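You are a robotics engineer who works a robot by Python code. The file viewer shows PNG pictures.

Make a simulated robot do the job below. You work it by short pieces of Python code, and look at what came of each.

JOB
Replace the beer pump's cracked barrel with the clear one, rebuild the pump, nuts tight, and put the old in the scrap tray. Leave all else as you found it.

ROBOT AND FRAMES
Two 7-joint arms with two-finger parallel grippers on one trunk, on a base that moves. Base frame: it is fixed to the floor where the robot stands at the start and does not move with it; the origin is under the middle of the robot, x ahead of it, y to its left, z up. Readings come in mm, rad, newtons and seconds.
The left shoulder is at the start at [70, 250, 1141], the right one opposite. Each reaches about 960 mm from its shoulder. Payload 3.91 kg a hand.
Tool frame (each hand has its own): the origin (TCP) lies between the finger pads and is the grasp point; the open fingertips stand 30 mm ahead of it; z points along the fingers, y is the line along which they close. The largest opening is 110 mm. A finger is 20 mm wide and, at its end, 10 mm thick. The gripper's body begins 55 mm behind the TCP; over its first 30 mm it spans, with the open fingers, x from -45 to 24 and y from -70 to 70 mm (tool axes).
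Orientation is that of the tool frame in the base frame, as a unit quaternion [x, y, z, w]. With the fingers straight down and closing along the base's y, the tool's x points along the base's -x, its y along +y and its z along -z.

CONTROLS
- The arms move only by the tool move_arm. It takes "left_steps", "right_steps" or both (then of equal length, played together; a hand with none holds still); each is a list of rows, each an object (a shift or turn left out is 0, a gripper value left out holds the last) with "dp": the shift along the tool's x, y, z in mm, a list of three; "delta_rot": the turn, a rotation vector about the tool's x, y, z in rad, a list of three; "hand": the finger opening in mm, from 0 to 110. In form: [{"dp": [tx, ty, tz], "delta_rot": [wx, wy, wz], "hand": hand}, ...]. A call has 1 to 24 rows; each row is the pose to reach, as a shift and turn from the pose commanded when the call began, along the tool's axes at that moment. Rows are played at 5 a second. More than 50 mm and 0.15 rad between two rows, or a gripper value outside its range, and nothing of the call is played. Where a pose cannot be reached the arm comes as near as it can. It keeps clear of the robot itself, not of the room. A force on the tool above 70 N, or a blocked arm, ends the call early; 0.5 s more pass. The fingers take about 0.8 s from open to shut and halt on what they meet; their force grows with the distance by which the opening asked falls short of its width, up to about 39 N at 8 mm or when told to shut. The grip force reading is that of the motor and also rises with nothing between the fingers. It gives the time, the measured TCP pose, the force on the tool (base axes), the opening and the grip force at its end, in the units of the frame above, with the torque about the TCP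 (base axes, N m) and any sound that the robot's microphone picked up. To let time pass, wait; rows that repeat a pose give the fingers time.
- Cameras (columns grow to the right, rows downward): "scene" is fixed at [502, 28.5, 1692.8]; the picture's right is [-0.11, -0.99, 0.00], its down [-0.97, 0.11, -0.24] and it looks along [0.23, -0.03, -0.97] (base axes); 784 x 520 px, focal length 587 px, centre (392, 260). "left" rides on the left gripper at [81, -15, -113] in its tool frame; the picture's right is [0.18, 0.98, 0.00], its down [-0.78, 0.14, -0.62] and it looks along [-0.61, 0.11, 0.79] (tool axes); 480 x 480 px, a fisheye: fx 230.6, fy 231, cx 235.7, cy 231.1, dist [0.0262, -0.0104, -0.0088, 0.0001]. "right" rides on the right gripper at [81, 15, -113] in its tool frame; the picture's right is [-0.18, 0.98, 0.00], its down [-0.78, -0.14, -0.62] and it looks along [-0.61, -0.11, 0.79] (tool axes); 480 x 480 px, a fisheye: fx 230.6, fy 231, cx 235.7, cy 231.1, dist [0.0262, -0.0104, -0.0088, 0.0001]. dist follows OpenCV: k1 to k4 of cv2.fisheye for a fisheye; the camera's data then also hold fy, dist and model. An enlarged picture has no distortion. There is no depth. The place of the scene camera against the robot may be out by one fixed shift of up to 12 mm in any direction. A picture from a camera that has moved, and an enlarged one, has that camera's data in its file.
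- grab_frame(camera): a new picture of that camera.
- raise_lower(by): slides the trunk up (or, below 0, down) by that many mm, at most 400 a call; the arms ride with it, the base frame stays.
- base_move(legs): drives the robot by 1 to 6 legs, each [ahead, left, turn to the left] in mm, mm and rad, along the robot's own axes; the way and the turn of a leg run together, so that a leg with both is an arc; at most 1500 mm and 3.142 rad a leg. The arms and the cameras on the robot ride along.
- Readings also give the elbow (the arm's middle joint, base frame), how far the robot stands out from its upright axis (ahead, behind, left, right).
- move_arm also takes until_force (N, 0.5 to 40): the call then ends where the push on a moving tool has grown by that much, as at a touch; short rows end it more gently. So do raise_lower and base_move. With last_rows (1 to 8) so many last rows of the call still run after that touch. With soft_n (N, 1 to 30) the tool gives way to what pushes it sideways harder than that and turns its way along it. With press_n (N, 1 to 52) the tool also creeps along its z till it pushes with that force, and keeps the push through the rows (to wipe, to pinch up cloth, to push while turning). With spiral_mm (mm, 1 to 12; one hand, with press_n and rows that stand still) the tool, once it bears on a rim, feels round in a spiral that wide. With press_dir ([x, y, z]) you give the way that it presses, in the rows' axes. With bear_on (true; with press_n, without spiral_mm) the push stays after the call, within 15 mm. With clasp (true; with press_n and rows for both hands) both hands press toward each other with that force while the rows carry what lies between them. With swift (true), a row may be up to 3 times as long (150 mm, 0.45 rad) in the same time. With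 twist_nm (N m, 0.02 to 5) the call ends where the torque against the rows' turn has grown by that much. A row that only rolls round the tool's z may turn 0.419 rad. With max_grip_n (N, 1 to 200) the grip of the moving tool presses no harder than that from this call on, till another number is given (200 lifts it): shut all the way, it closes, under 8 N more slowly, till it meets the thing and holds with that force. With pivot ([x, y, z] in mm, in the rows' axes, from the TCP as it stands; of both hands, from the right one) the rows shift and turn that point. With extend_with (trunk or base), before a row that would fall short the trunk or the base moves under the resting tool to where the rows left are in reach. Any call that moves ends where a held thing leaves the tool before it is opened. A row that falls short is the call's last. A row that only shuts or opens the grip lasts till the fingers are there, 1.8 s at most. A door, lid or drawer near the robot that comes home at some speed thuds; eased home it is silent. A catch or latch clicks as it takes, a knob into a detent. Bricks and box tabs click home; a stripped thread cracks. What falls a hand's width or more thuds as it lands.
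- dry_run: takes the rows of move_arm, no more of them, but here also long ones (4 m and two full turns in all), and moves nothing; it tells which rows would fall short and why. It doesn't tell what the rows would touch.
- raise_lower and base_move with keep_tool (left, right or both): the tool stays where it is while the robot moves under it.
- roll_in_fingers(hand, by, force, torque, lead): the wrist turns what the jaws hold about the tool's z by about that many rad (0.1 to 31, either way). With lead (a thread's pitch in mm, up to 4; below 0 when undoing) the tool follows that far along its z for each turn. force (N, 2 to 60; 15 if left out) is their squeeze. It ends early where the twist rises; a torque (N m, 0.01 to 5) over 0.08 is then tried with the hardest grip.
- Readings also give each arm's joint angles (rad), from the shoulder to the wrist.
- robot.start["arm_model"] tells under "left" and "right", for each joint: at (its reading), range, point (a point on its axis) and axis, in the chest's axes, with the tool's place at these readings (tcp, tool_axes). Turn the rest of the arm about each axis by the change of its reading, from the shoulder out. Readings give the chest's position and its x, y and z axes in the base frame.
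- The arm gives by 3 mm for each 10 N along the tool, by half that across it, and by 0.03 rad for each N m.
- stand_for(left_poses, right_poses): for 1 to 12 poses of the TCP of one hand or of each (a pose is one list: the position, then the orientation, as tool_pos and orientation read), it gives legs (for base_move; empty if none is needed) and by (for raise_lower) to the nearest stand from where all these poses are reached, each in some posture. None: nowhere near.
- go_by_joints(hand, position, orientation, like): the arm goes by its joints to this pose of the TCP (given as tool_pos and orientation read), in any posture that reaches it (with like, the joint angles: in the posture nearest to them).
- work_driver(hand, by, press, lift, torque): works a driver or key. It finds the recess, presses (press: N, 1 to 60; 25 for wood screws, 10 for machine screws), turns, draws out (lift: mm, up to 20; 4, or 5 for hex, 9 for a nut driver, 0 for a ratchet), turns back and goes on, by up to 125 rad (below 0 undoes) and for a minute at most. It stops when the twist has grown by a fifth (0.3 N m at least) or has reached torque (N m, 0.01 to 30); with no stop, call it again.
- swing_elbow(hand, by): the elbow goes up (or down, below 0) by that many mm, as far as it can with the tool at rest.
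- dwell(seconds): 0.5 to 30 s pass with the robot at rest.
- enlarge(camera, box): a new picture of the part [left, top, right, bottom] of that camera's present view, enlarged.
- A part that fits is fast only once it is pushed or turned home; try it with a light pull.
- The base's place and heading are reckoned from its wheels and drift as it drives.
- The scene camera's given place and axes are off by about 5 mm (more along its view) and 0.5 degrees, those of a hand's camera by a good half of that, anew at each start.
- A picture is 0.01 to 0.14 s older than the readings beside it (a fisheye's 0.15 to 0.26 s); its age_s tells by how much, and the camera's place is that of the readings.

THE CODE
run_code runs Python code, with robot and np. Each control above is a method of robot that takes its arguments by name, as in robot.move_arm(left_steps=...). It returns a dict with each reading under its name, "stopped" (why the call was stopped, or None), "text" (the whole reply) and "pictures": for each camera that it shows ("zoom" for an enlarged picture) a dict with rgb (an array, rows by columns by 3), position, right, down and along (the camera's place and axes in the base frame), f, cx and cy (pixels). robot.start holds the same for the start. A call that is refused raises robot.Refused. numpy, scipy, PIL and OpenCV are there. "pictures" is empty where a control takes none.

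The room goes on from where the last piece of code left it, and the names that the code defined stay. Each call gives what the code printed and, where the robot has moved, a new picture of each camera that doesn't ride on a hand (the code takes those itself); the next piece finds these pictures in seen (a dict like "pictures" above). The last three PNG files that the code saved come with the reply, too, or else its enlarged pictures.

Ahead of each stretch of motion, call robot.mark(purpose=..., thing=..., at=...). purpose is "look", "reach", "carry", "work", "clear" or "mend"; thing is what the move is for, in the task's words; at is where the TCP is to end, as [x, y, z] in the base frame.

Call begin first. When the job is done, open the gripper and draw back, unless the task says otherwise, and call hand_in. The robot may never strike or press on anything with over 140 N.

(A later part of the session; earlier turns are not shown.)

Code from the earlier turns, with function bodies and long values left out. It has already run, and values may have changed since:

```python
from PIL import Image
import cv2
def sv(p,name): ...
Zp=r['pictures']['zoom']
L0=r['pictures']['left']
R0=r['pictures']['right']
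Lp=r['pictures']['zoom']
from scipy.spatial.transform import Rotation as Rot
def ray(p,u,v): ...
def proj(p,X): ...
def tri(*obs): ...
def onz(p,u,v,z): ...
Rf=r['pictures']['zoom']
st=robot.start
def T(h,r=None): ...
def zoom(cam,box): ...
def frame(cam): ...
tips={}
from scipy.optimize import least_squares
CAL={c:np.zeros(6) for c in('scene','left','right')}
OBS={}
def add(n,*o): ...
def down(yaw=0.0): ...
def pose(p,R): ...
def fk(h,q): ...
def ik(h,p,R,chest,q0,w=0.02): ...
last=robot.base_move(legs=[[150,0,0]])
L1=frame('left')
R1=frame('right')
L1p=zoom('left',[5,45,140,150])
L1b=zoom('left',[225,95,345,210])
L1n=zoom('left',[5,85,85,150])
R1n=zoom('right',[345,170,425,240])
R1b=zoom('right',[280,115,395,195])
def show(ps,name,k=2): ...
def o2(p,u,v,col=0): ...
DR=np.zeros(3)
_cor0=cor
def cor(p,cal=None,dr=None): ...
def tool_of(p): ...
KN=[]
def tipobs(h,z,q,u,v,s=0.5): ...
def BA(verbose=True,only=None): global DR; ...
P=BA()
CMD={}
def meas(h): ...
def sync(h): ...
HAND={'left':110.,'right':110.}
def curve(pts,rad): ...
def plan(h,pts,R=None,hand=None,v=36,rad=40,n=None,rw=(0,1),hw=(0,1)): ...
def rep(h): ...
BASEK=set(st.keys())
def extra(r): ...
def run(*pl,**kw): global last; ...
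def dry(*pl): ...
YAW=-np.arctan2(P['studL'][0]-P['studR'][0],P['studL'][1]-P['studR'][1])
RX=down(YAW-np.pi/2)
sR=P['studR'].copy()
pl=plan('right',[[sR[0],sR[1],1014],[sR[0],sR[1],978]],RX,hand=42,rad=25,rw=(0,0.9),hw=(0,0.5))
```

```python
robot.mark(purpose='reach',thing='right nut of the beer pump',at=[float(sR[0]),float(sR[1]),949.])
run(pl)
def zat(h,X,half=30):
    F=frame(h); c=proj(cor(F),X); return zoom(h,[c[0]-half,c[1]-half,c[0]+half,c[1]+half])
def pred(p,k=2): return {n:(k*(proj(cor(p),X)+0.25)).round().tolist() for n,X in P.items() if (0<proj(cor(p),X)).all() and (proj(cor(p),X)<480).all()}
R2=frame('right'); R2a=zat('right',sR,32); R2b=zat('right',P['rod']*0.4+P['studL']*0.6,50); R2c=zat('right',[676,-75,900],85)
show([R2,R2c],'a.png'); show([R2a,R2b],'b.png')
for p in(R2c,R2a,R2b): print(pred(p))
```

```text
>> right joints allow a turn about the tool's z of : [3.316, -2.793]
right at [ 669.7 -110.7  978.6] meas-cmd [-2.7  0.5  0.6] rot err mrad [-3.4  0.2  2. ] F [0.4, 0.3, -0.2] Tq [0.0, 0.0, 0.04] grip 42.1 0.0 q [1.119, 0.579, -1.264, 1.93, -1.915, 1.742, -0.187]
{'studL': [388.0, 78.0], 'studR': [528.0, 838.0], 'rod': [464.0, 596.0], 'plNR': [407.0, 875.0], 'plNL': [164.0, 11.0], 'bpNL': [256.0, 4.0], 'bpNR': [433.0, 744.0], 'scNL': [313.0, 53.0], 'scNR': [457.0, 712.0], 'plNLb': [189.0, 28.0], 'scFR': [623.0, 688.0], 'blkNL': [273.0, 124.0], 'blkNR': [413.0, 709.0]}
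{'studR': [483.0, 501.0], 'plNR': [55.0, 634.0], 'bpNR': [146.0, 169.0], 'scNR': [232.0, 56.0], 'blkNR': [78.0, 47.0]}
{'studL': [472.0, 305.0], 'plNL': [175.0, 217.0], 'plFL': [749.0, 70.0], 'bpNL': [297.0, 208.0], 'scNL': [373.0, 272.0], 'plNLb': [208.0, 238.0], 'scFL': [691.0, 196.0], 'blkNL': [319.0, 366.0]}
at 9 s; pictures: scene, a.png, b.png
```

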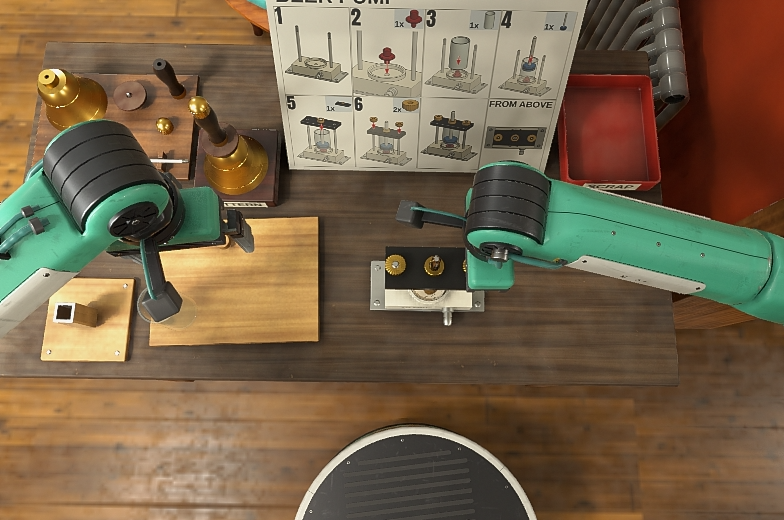

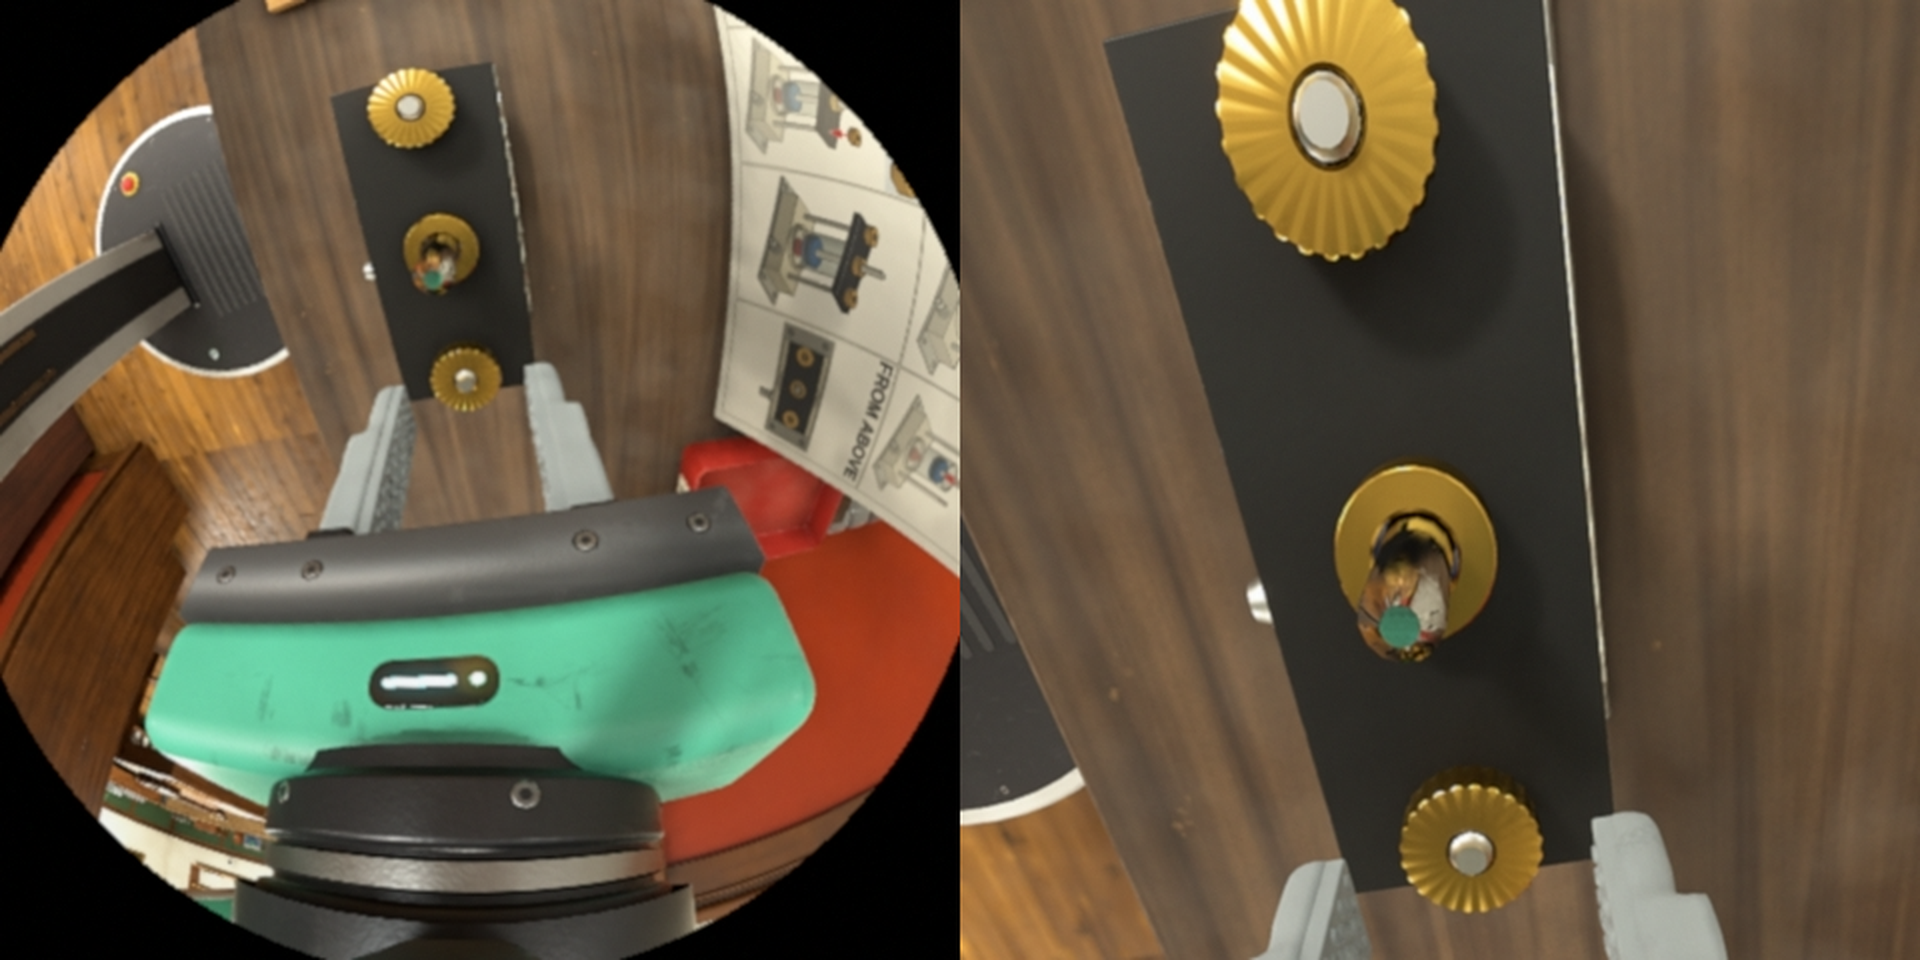

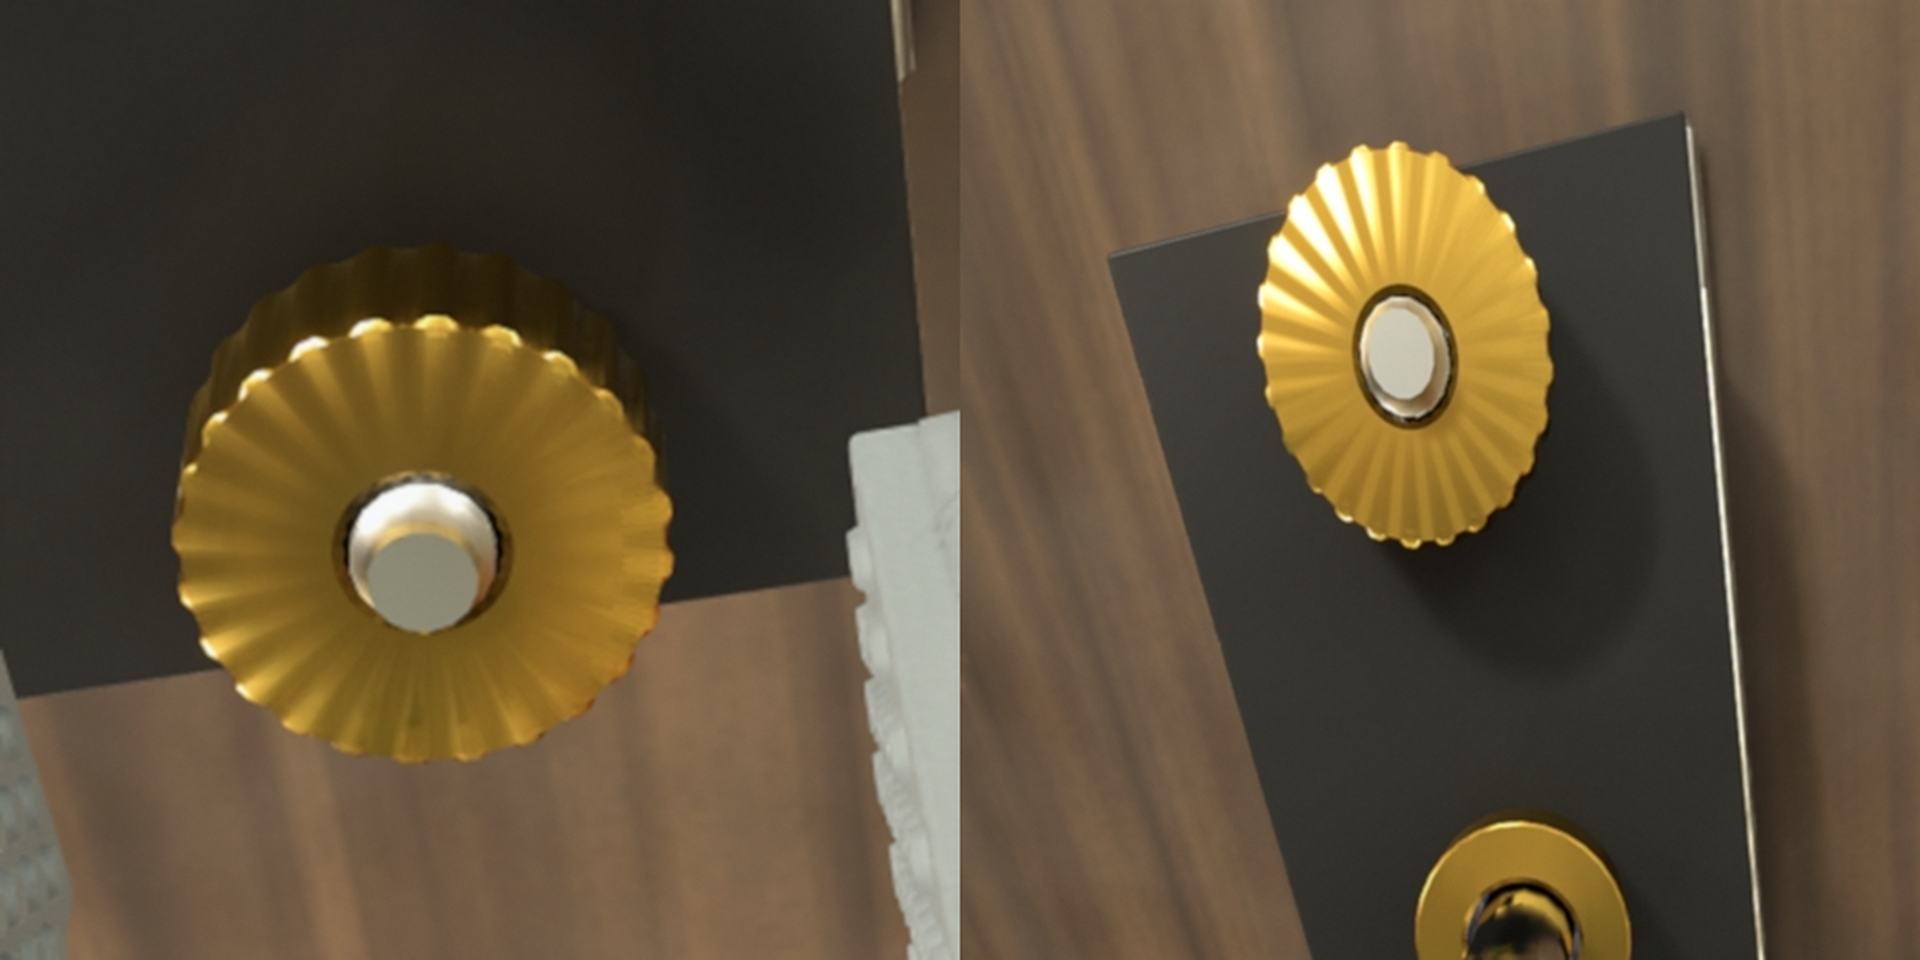

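```python
add('studR',o2(R2a,423,582)); add('studL',o2(R2b,1399,353,1)); add('rod',o2(R2c,1400,626,1))
add('plNL',o2(R2b,1108,256,1)); add('plFL',o2(R2b,1683,112,1))
tipobs('right',R2a,[10,21.05,30],848/2,434/2)
P=BA()
print(T('right')[0],tool_of(R2)[0])
p,R=tool_of(R2)
R2t=zat('right',p+R.apply([0,0,27]),48)
im=cv2.resize(R2t['rgb'],None,fx=2,fy=2,interpolation=cv2.INTER_CUBIC)
def dot(im,pic,X,col=(255,0,0),k=2):
    u=(proj(cor(pic),X)+0.25)*k; cv2.circle(im,(int(round(u[0])),int(round(u[1]))),2,col,-1)
for s in(-1,1):
    for x in(-10,10):
        for z in (30,20,10,0): dot(im,R2t,p+R.apply([x,s*21.05,z]))
Image.fromarray(im).save('a.png')
L2=zat('left',p+R.apply([0,0,30]),30); show([L2],'b.png')
```

```text
scene [10.2 -9.7  5. ] [-0.3, 0.21, 0.07]
left [1.2 0.9 2.6] [-0.1, -0.48, -0.25]
right [ 1.1 -1.  -3.6] [-0.06, 0.11, -0.4]
drift [ 6.2 -2.4] 0.0004
studL [682.6  -9.2 936.1] [0.1 1.3 1.5 0.5 0.5]
studR [ 669.2 -111.9  937.1] [0.1 0.8 1.2 0.2]
rod [676.1 -60.8 967.4] [0.2 0.2 0.6 0.4 0.4]
plNR [ 639.3 -121.6  918.7] [0.4 1.6 0.5 0.3]
plNL [655.9   7.9 917.9] [0.3 0.7 1.6 0.8 0.4]
plFL [712.4   0.5 918.3] [0.2 1.6 0.1 0.4 0.1]
bpNL [648.8  32.7 784.2] [0.1 0.8 1.1 1.6 0.6]
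bpNR [ 626.3 -143.4  784.6] [0.3 1.3 0.5 1.1 0.5]
scNL [658.3  21.1 788.6] [0.2 2.6 0.5 2.6]
scNR [ 638.3 -134.9  786.6] [0.1 2.4 1.3 0.5]
peg [779.7 250.8 805.4] [0.2 0.4 0.6 0.2]
nbTop [675.8 323.9 882.6] [0.3 0.3 0.6]
bdFL [827.1 355.7 790.8] [0.2 0.2 0.8 0.5]
bdNR [610.1 115.9 788.2] [0.2 1.1 1.9]
bdFR [806.6  99.9 789.5] [0.1 0.6]
bdNL [632.7 371.6 790.6] [0.4 0.2 0.5]
trNR [ 793.6 -439.7  825.6] [0.2 1.3]
trNL [ 812.1 -299.1  822.5] [0.3 1.3]
trFR [ 972.9 -461.7  826.6] [0.3 2.2]
trFloorFR [ 969.1 -458.5  794.4] [0.1 0.3]
plNLb [656.7   8.  906.6] [0.1 0. ]
scFL [713.9  13.9 786.1] [1.4 0.1]
scFR [ 694.6 -142.1  785.4] [0.1 0.8]
blkNL [648.3   9.2 813.8] [0.9 0.3 0.1]
blkNR [ 631.  -120.7  815.4] [0.7 0.1 0.1 0.3]
known [0.9 0.9 0.2 0.7 0.2 0.5 1.1 0.9 1. ]
[ 669.3 -109.9  977.9] [ 670.  -111.5  979.3]
Traceback (most recent call last):
  File "code17", line 15, in <module>
    L2=zat('left',p+R.apply([0,0,30]),30); show([L2],'b.png')
  File "code16", line 4, in zat
    F=frame(h); c=proj(cor(F),X); return zoom(h,[c[0]-half,c[1]-half,c[0]+half,c[1]+half])
                                         ~~~~^^^^^^^^^^^^^^^^^^^^^^^^^^^^^^^^^^^^^^^^^^^^^
  File "code7", line 2, in zoom
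    p=robot.enlarge(camera=cam,box=[int(round(b)) for b in box])['pictures']['zoom']; p['cam']=cam
      ~~~~~~~~~~~~~^^^^^^^^^^^^^^^^^^^^^^^^^^^^^^^^^^^^^^^^^^^^^
Refused: -23 is not a number from 0 to 480
at 9 s; pictures: a.png
```

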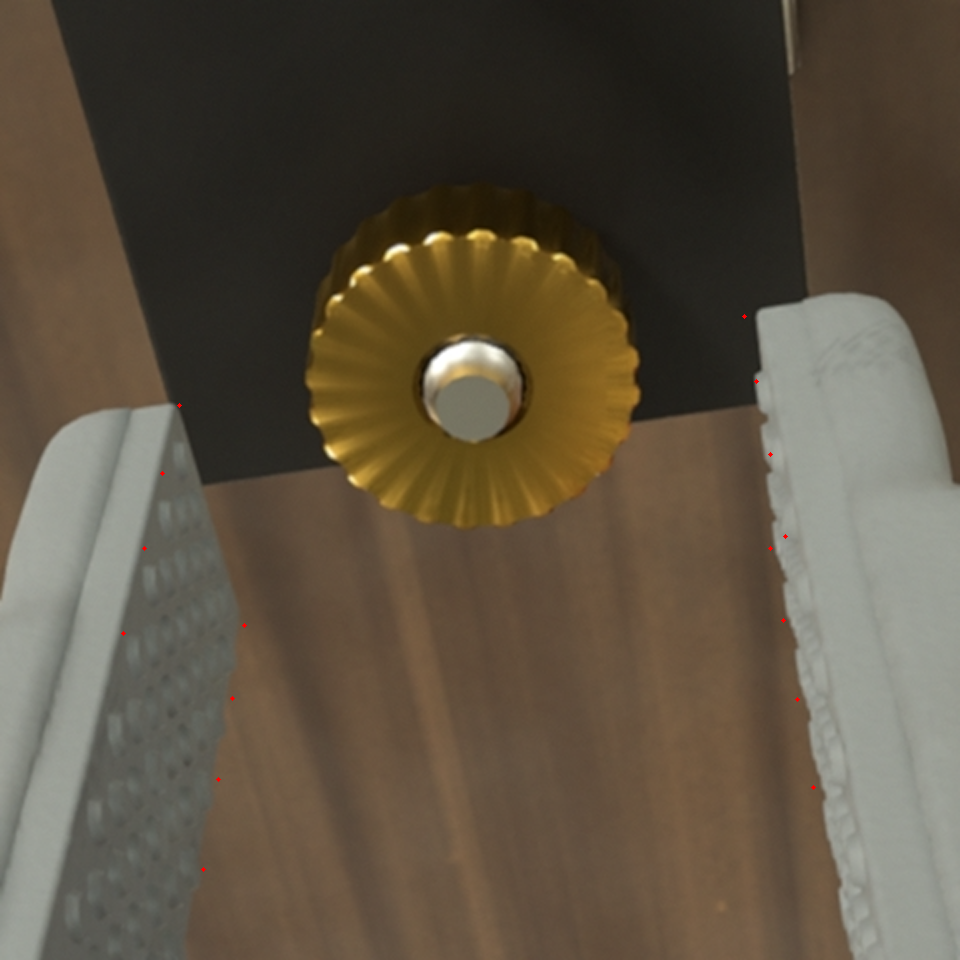

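```python
def zat(h,X,half=30):
    F=frame(h); c=proj(cor(F),X); H,W=F['rgb'].shape[:2]
    hx=half*(W/H)
    c=np.clip(c,[hx,half],[W-hx,H-half]); return zoom(h,[c[0]-hx,c[1]-half,c[0]+hx,c[1]+half])
TK=[]  # (pic,u,v,sx,sy,opening)
TK+=[(tips['left',-1],551,266,1,-1,110),(tips['left',-1],566,622,-1,-1,110),(tips['left',1],1438-960,268,1,1,110),(tips['left',1],1298-960,583,-1,1,110)]
TK+=[(tips['right',-1],519,295,1,-1,110.2),(tips['right',-1],651,599,-1,-1,110.2),(tips['right',1],1344-960,317,1,1,110.2),(tips['right',1],1332-960,668,-1,1,110.2)]
TK+=[(R2t,176,402,1,-1,42.1),(R2t,239,616,-1,-1,42.1),(R2t,756,309,1,1,42.1)]
LEVEL=[['studL','studR'],['plNR','plNL','plFL'],['bpNL','bpNR'],['bdFL','bdNR','bdFR','bdNL'],['trNR','trNL','trFR'],['blkNL','blkNR']]
for n in('scNL','scNR'): OBS[n]=[o for o in OBS[n] if o[0] is not Lp]
add('plNR',o2(R2a,-5,700)) if False else None
PP={}; FG=np.array([10,0.7])
def key(p): return (p['cam'],)+tuple(np.round(p['position'],1))
def cor(p):
    q=_cor0(p)
    if p['cam']!='scene':
        if key(p) in PP:
            d=PP[key(p)]; Rr=Rot.from_rotvec(d[3:]); q['position']=q['position']+d[:3]
            for k in('right','down','along'): q[k]=Rr.apply(q[k])
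        if p.get('ep')==0:
            Rz=Rot.from_euler('z',DR[2]); q['position']=Rz.apply(q['position'])+[DR[0],DR[1],0]
            for k in('right','down','along'): q[k]=Rz.apply(q[k])
    return q
def tool_true(p):
    t,R=tool_of(p); d=PP.get(key(p),np.zeros(6)); Rr=Rot.from_rotvec(d[3:])
    return p['position']+d[:3]+Rr.apply(t-p['position']),Rr*R
def BA(verbose=True,only=None):
    global DR,FG
    names=[n for n in OBS if len(OBS[n])>1]
    X0=[tri(*[(cor(p),u,v) for p,u,v in OBS[n]])[0] for n in names]
    cams=['scene','left','right']
    al=[(p,u,v,i) for i,n in enumerate(names) for p,u,v in OBS[n]]; no=len(al)
    keys=list(dict.fromkeys(key(a[0]) for a in al if a[0]['cam']!='scene')); nk=len(keys)
    al+=[(t[0],t[1]/2-0.25,t[2]/2-0.25,0) for t in TK]
    x0=np.concatenate([CAL[c] for c in cams]+[DR,FG]+[PP.get(k,np.zeros(6)) for k in keys]+X0); oX=23+6*nk
    Ms=[];ds=[]
    for p,u,v,_ in al:
        M=np.array([p['right'],p['down'],p['along']],float).T; U,_,Vt=np.linalg.svd(M); M=U@Vt
        Ms.append(M); ds.append(M.T@ray(p,u,v)[1])
    Ms=np.array(Ms);ds=np.array(ds);os=np.array([a[0]['position'] for a in al],float)
    ci=np.array([cams.index(a[0]['cam']) for a in al]); pi=np.array([a[3] for a in al[:no]]); fs=np.array([a[0]['f'] for a in al])
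    ki=np.array([keys.index(key(a[0])) if (j<no and a[0]['cam']!='scene') else nk for j,a in enumerate(al)])
    e0=np.array([j<no and a[0].get('ep')==0 and a[0]['cam']!='scene' for j,a in enumerate(al)])
    tp=np.array([tool_of(t[0])[0] for t in TK]); tR=Rot.concatenate([tool_of(t[0])[1] for t in TK]); ts=np.array([t[3:] for t in TK],float)
    def err(x):
        c=x[:18].reshape(3,6)[ci]; d=x[18:21]; pp=np.vstack([x[23:oX].reshape(-1,6),np.zeros(6)])[ki]
        o=os+np.einsum('nij,nj->ni',Ms,c[:,:3])+pp[:,:3]; dd=Rot.from_rotvec(pp[:,3:]).apply(np.einsum('nij,nj->ni',Ms,Rot.from_rotvec(c[:,3:]).apply(ds)))
        Rz=Rot.from_euler('z',d[2]); o[e0]=Rz.apply(o[e0])+[d[0],d[1],0]; dd[e0]=Rz.apply(dd[e0])
        XK=tp+tR.apply(np.stack([ts[:,0]*x[21],ts[:,1]*(ts[:,2]/2+x[22]),30+0*ts[:,0]],1))
        w=np.vstack([x[oX:].reshape(-1,3)[pi],XK])-o
        e=w-dd*(w*dd).sum(1)[:,None]; s=np.hypot(0.2,np.linalg.norm(w,axis=1)/fs)
        return e,s
    lv=[[names.index(n) for n in g if n in names] for g in LEVEL]
    def res(x):
        e,s=err(x); Z=x[oX+2::3]
        return np.concatenate([x[0:3]/9,x[3:6]/0.008,x[6:9]/2.,x[9:12]/0.004,x[12:15]/2.,x[15:18]/0.004,x[18:21]/[5,4,0.005],(x[21:23]-[10,0.6])/0.5,(x[23:oX].reshape(-1,6)/([0.8]*3+[0.002]*3)).ravel(),(e/s[:,None]).ravel()]+[(Z[g]-Z[g].mean())/0.3 for g in lv])
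    s=least_squares(res,x0,loss='soft_l1',f_scale=2,x_scale='jac')
    for i,c in enumerate(cams): CAL[c]=s.x[6*i:6*i+6]; print(c,CAL[c][:3],np.round(np.degrees(CAL[c][3:]),2).tolist())
    DR=s.x[18:21]; FG=s.x[21:23]; print('drift',DR[:2],round(DR[2],4),'finger',FG)
    for j,k in enumerate(keys):
        PP[k]=s.x[23+6*j:29+6*j]
        if only is None or j==nk-1: print('pose',k[0],np.array(k[1:]),PP[k][:3],1000*PP[k][3:])
    e=np.linalg.norm(err(s.x)[0],axis=1); out={n:s.x[oX+3*i:oX+3+3*i] for i,n in enumerate(names)}
    if verbose:
        for i,n in enumerate(names):
            if only is None or n in only: print(n,out[n],e[:no][pi==i])
        print('known',e[no:])
    return out
P=BA()
p,R=tool_true(R2); print('tool',p,'stud in tool',R.inv().apply(P['studR']-p))
c=cor(R2a)
for z in (930,932,934): print(z,onz(c,422/2,540/2,z),np.linalg.norm(onz(c,171/2,540/2,z)-onz(c,674/2,545/2,z)))
```

```text
scene [ 8.5 -9.5  3. ] [-0.28, 0.29, 0.14]
left [0.8 1.  2.1] [-0.13, -0.27, -0.08]
right [ 0.9 -0.5 -4.6] [-0.1, 0.06, -0.36]
drift [ 5.7 -1.8] -0.0003 finger [9.9 0.8]
pose left [ 466.1  205.8 1184.2] [ 0.  -0.1  0.6] [-0.8 -0.2 -0. ]
pose left [ 621.4  205.6 1184.2] [ 0.2 -0.4  0.4] [-1.2 -0.9  0.1]
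pose right [ 523.8 -209.  1129.6] [-0.9  0.1  0. ] [0.4 0.3 0.6]
pose right [ 694.3  -32.7 1092.2] [ 0.5  0.4 -1.1] [ 0.5 -0.3  0.3]
pose right [ 367.9 -207.  1129.2] [0.1 0.1 0. ] [-0.3  0.1  0.2]
studL [682.5  -8.5 936.4] [0.1 0.9 1.1 0.2 0.1]
studR [ 669.3 -111.6  936.4] [0.1 0.5 0.8 0.1]
rod [676.1 -60.1 967.5] [0.1 0.6 0.2 0.2 0.1]
plNR [ 639.1 -121.3  918.3] [0.3 1.3 0.7 0.3]
plNL [655.9   8.6 918.1] [0.2 0.9 1.2 0.4 0.1]
plFL [712.6   1.2 918.3] [0.1 2.  0.7 0.6 0.2]
bpNL [648.7  33.4 784.2] [0.1 1.2 1.4 1.3 0.4]
bpNR [ 626.2 -143.3  784.3] [0.1 0.4 0.1 0.6 0.4]
scNL [658.3  21.6 788.2] [0.1 0.1 2.2]
scNR [ 638.2 -134.6  786. ] [0.  0.8 0.2]
peg [780.3 251.7 805.2] [0.2 0.1 0.2 0.2]
nbTop [676.3 324.9 882.7] [0.3 0.1 0.3]
bdFL [828.6 357.3 789.8] [0.3 0.3 1.1 0.6]
bdNR [609.9 116.5 789.7] [0.1 1.3 1.7]
bdFR [806.9 100.4 789.8] [0.1 0.8]
bdNL [633.2 373.5 789.8] [0.1 0.9 0.2]
trNR [ 794.7 -442.9  821.3] [0.2 1.4]
trNL [ 812.4 -299.9  821.3] [0.2 1.5]
trFR [ 976.  -465.8  821.3] [0.3 2.6]
trFloorFR [ 971.4 -461.9  790.2] [0.1 0.5]
plNLb [656.2   8.6 907. ] [0.8 0.1]
scFL [714.   14.4 786.3] [1.2 0.1]
scFR [ 692.9 -142.5  787.8] [0.1 0.5]
blkNL [648.1   9.8 814.1] [0.8 0.2 0. ]
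blkNR [ 630.9 -120.4  814.2] [0.8 0.3 0.1 0.5]
known [0.1 0.1 0.1 0.2 0.2 0.  0.2 0.3 0.1 0.2 0.1]
tool [ 670.5 -111.1  978.2] stud in tool [-0.5 -1.3 41.7]
930 [ 668.9 -112.6  930. ] 27.960211885678977
932 [ 669.2 -111.6  932. ] 27.619968735226447
934 [ 669.6 -110.6  934. ] 27.2797255847738
at 9 s; pictures: none, as the robot has not moved
```

```python
CMD['right']=(tool_true(R2)[0],meas('right')[1])
YAW=-np.arctan2(P['studL'][0]-P['studR'][0],P['studL'][1]-P['studR'][1]); RX=down(YAW-np.pi/2)
sR=P['studR'].copy()
robot.mark(purpose='reach',thing='right nut of the beer pump',at=[float(sR[0]),float(sR[1]),952.5])
run(plan('right',[[sR[0],sR[1],952.5]],RX,hand=37,v=10),until_force=8)
R3=frame('right'); R3a=zat('right',sR,48); R3b=zat('right',P['rod']*0.4+P['studL']*0.6,70)
show([R3a,R3b],'a.png')
for p in(R3a,R3b): print(pred(p))
```

```text
>> right joints allow a turn about the tool's z of : [3.316, -2.793]
right at [ 669.  -112.4  952.9] meas-cmd [-0.3 -0.8  0.4] rot err mrad [ 3.8  0.4 -2. ] F [0.0, 0.5, -0.6] Tq [-0.01, 0.0, -0.01] grip 36.1 0.1 q [1.08, 0.585, -1.286, 1.918, -1.953, 1.698, -0.192]
{'studR': [480.0, 492.0], 'plNR': [170.0, 560.0], 'bpNR': [264.0, 163.0], 'scNR': [324.0, 84.0], 'scFR': [738.0, 25.0], 'blkNR': [210.0, 85.0]}
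{'studL': [512.0, 419.0], 'rod': [596.0, 953.0], 'plNL': [288.0, 354.0], 'plFL': [733.0, 232.0], 'bpNL': [416.0, 365.0], 'scNL': [471.0, 411.0], 'plNLb': [321.0, 373.0], 'scFL': [698.0, 354.0], 'blkNL': [430.0, 477.0]}
at 11 s; pictures: scene, a.png
```

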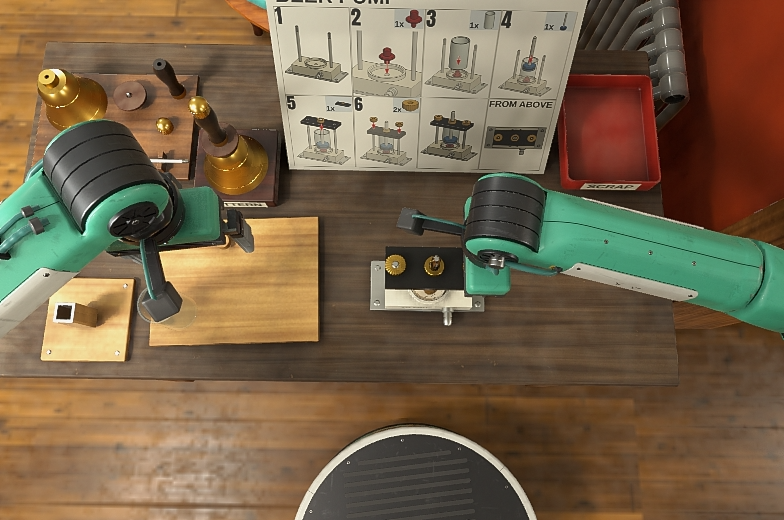

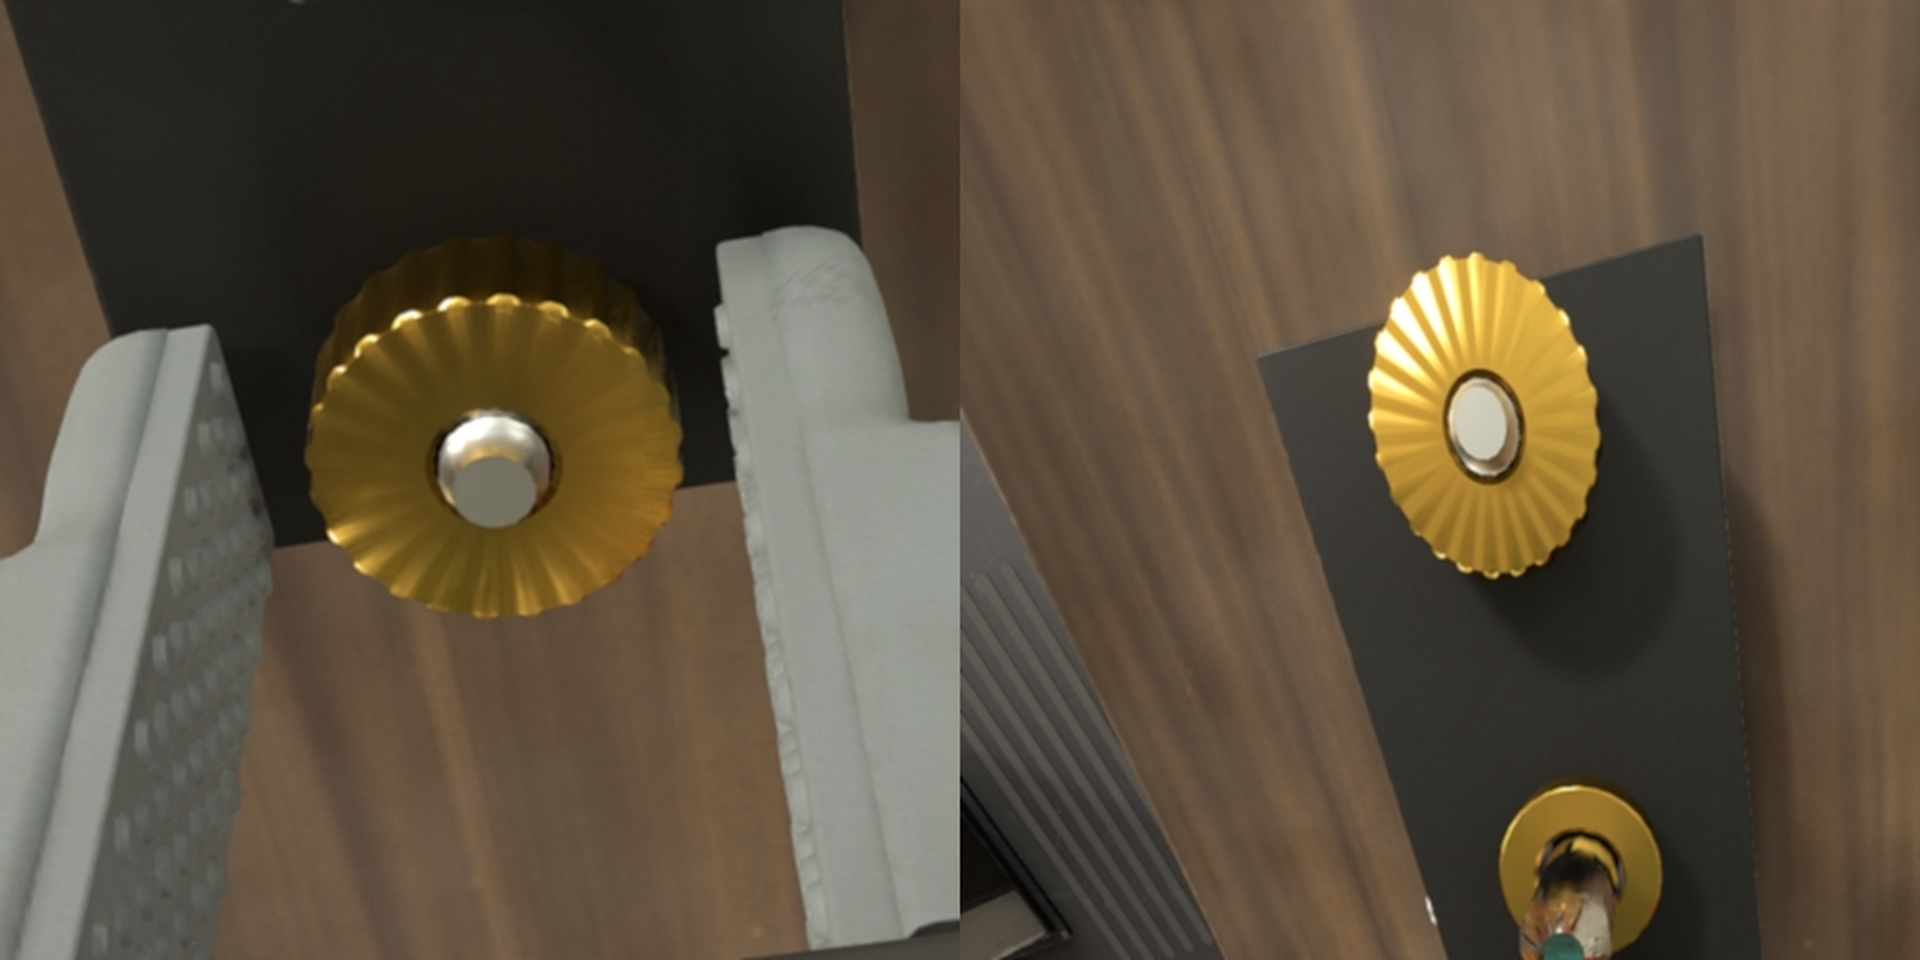

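```python
add('studR',o2(R3a,494,492)); add('studL',o2(R3b,1480,424,1))
add('plNL',o2(R3b,1256,356,1)); add('plFL',o2(R3b,1700,234,1))
TK+=[(R3a,210,322,1,-1,36.1),(R3a,274,535,-1,-1,36.1),(R3a,717,242,1,1,36.1)]
P=BA(only=['studL','studR','rod','plNL'])
p,R=tool_true(R3); print('tool',p,'stud in tool',R.inv().apply(P['studR']-p))
z=zoom('scene',[430,28,482,62]); show([z],'a.png',2)
```

```text
scene [ 8.7 -9.6  2.9] [-0.27, 0.28, 0.14]
left [0.8 1.  2.1] [-0.14, -0.26, -0.09]
right [ 0.9 -0.5 -4.6] [-0.12, 0.05, -0.37]
drift [ 5.7 -1.9] -0.0003 finger [9.9 0.8]
pose right [ 367.9 -207.  1129.2] [0.1 0.  0. ] [-0.4  0.1  0.2]
studL [682.8  -8.7 936.3] [0.  0.9 1.1 0.2 0.1 0.2]
studR [ 669.6 -111.8  936.3] [0.1 0.5 0.7 0.1 0. ]
rod [676.4 -60.3 967.4] [0.1 0.6 0.2 0.1 0.1]
plNL [656.1   8.4 918. ] [0.3 0.9 1.2 0.4 0.1 0.1]
known [0.1 0.1 0.1 0.2 0.2 0.1 0.2 0.4 0.1 0.1 0.1 0.1 0.5 0. ]
tool [ 668.8 -111.9  952.8] stud in tool [ 0.1  0.7 16.5]
at 11 s; pictures: a.png
```

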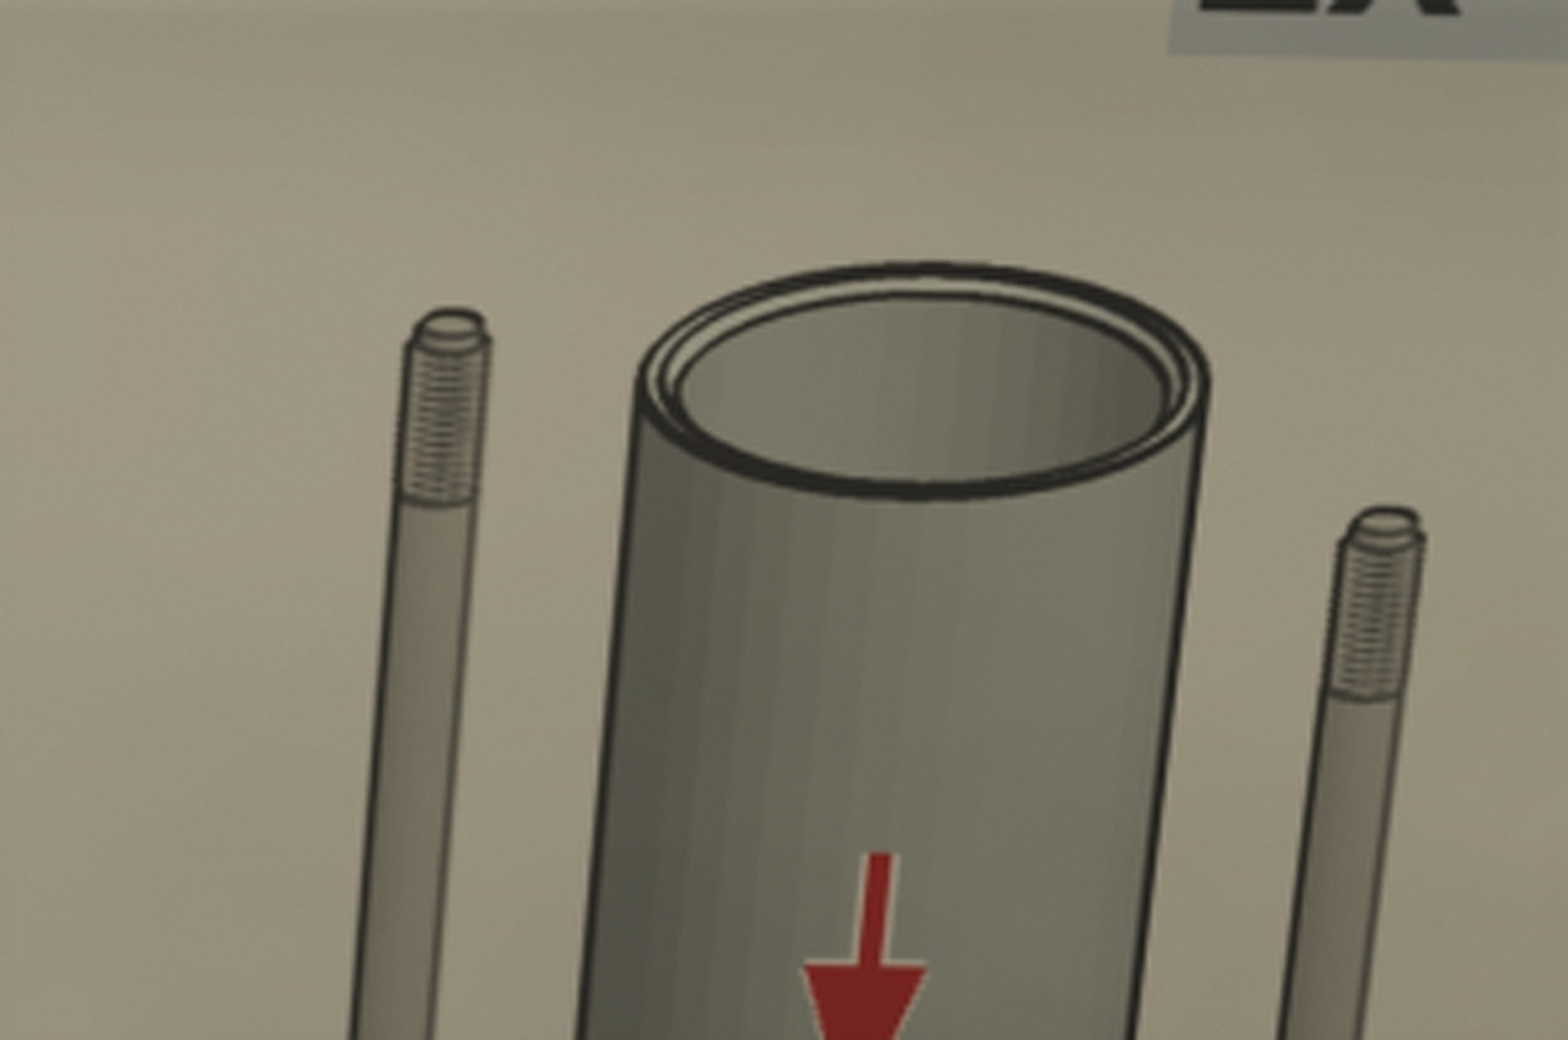

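```python
robot.mark(purpose='work',thing='right nut of the beer pump',at=[float(sR[0]),float(sR[1]),956.])
last=robot.roll_in_fingers(hand='right',by=-12.6,force=20,torque=1.0,lead=-1.5); print(last['text'])
sync('right'); rep('right')
R4=frame('right'); R4a=zat('right',sR,48); show([R4,R4a],'a.png')
L4=zat('left',sR,22); show([L4],'b.png')
```

```text
clock: 47.9
left_tool_pos: [701.2, 221.2, 1072.3]
left_orientation: [0.0, 1.0, 0.0, -0.001]
left_ft_force: [-0.2, -0.6, 0.8]
left_mean force: [0.07, -0.04, -0.47]
left_torque: [0.0, 0.02, 0.02]
left_grip_width: 110.0
left_grip_force: 0.0
left_joint angles: [1.23, 0.796, -1.127, 1.925, 1.41, -1.831, 1.056]
left_elbow: [503.0, 525.5, 1171.1]
right_tool_pos: [670.0, -109.4, 957.5]
right_orientation: [0.741, 0.672, 0.0, -0.001]
right_ft_force: [0.0, -0.9, -0.1]
right_mean force: [-0.25, -0.44, -1.45]
right_torque: [-0.03, 0.0, -0.02]
right_grip_width: 40.6
right_grip_force: 0.0
right_joint angles: [1.138, 0.593, -1.344, 1.918, -1.916, 1.663, -0.206]
right_elbow: [538.5, -460.5, 1120.6]
trunk travel left (down, up): [-695.0, 245.0]
robot x, y, heading: [155.7, 0.3, -0.004]
stands out: [600.0, 290.0, 605.0, 531.0]
chest position: [159.5, 0.5, 1260.4]
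chest axes: [[1.0, -0.0005, -0.0039], [0.0005, 1.0, -0.0005], [0.0039, 0.0005, 1.0]]
fingers rolled: -12.601
strokes: 8
right at [ 670.2 -110.1  957.6] meas-cmd [0. 0. 0.] rot err mrad [0. 0. 0.] F [0.0, -0.9, -0.1] Tq [-0.03, 0.0, -0.02] grip 40.6 0.0 q [1.138, 0.593, -1.344, 1.918, -1.916, 1.663, -0.206]
at 48 s; pictures: scene, a.png, b.png
```

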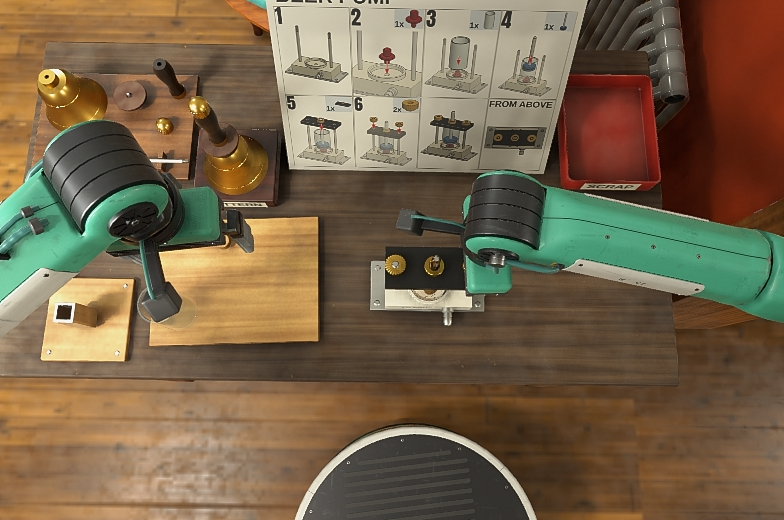

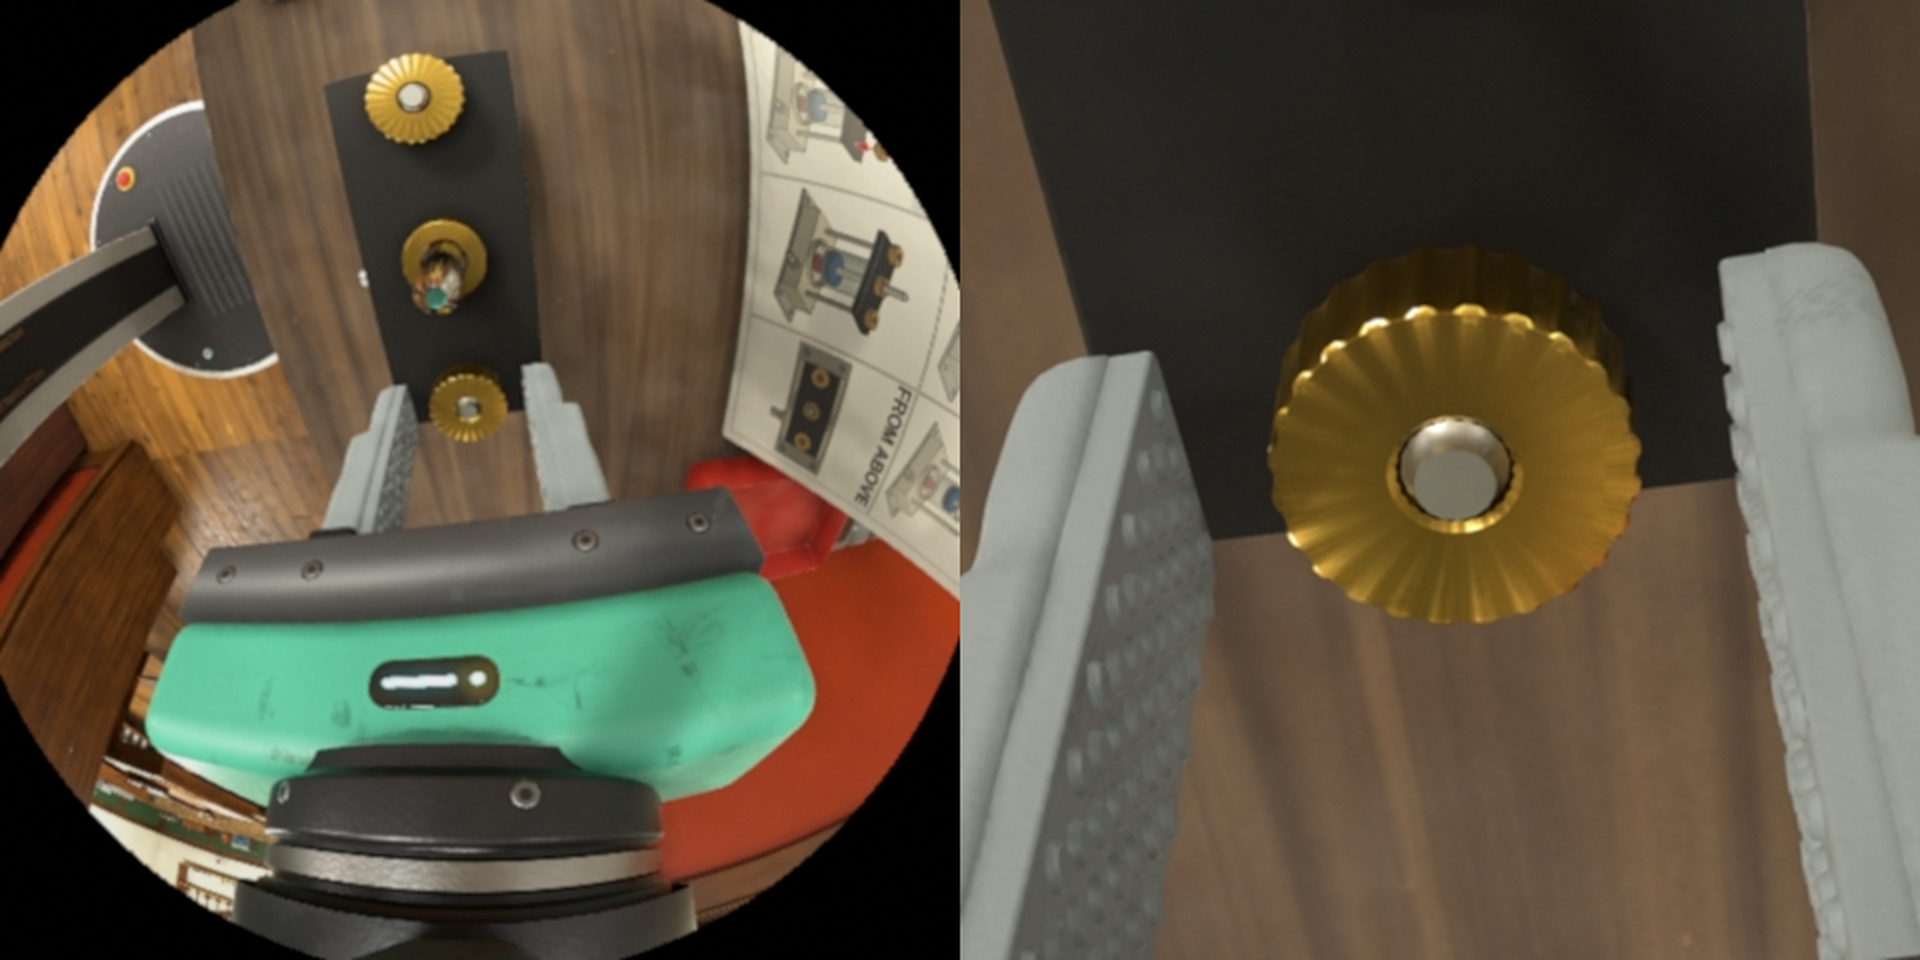

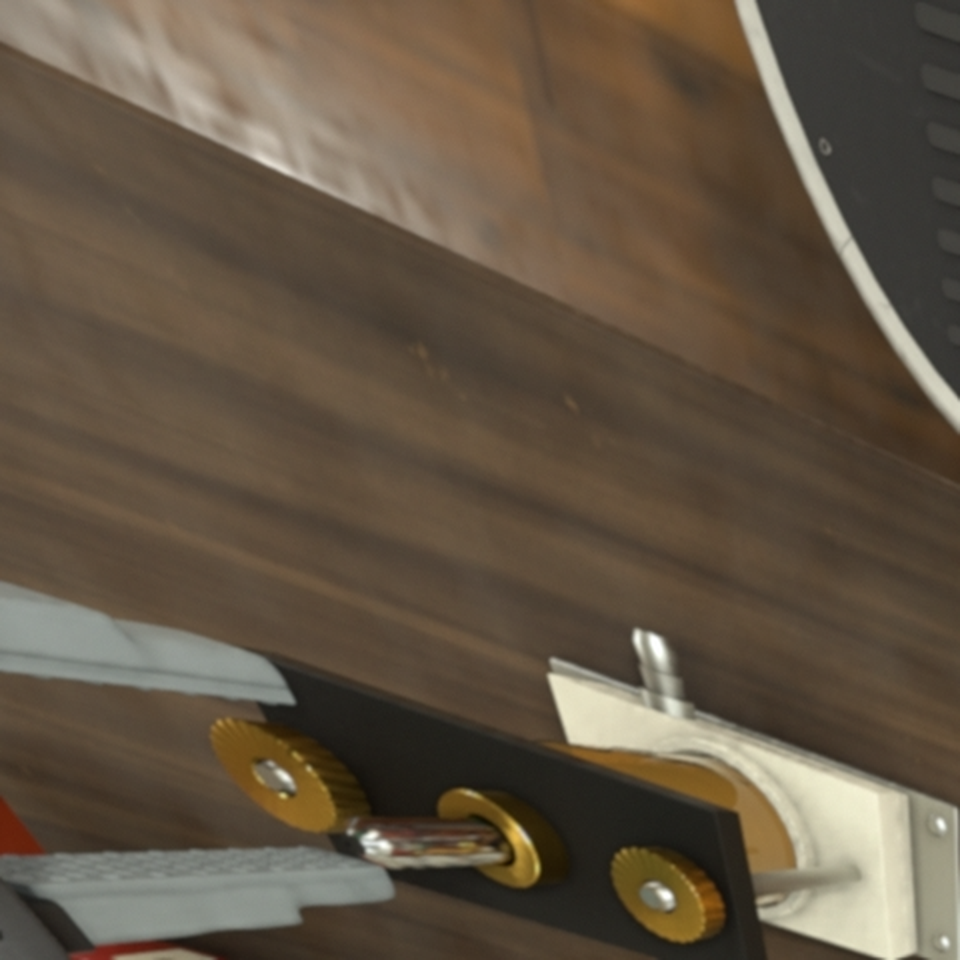

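```python
def roll(h,**kw):
    global last
    last=robot.roll_in_fingers(hand=h,**kw); extra(last); print('clock',last['clock']); sync(h); HAND[h]=last[h+'_grip_width']; rep(h)
robot.mark(purpose='work',thing='right nut of the beer pump',at=[float(sR[0]),float(sR[1]),963.])
roll('right',by=-31,force=15,torque=1.0,lead=-1.1)
R5=frame('right'); R5a=zat('right',sR,48); L5=zat('left',sR,22); show([R5a,L5],'a.png')
```

```text
>> fingers rolled : -18.151
  >> strokes : 7
  STOPPED it has come off its thread and is still held
clock 87.5
right at [ 667.7 -111.4  963.4] meas-cmd [0. 0. 0.] rot err mrad [0. 0. 0.] F [0.0, 0.2, -0.7] Tq [-0.04, 0.0, 0.0] grip 25.6 14.9 q [1.325, 0.611, -1.555, 1.923, -1.808, 1.531, -2.601]
at 88 s; pictures: scene, a.png
```

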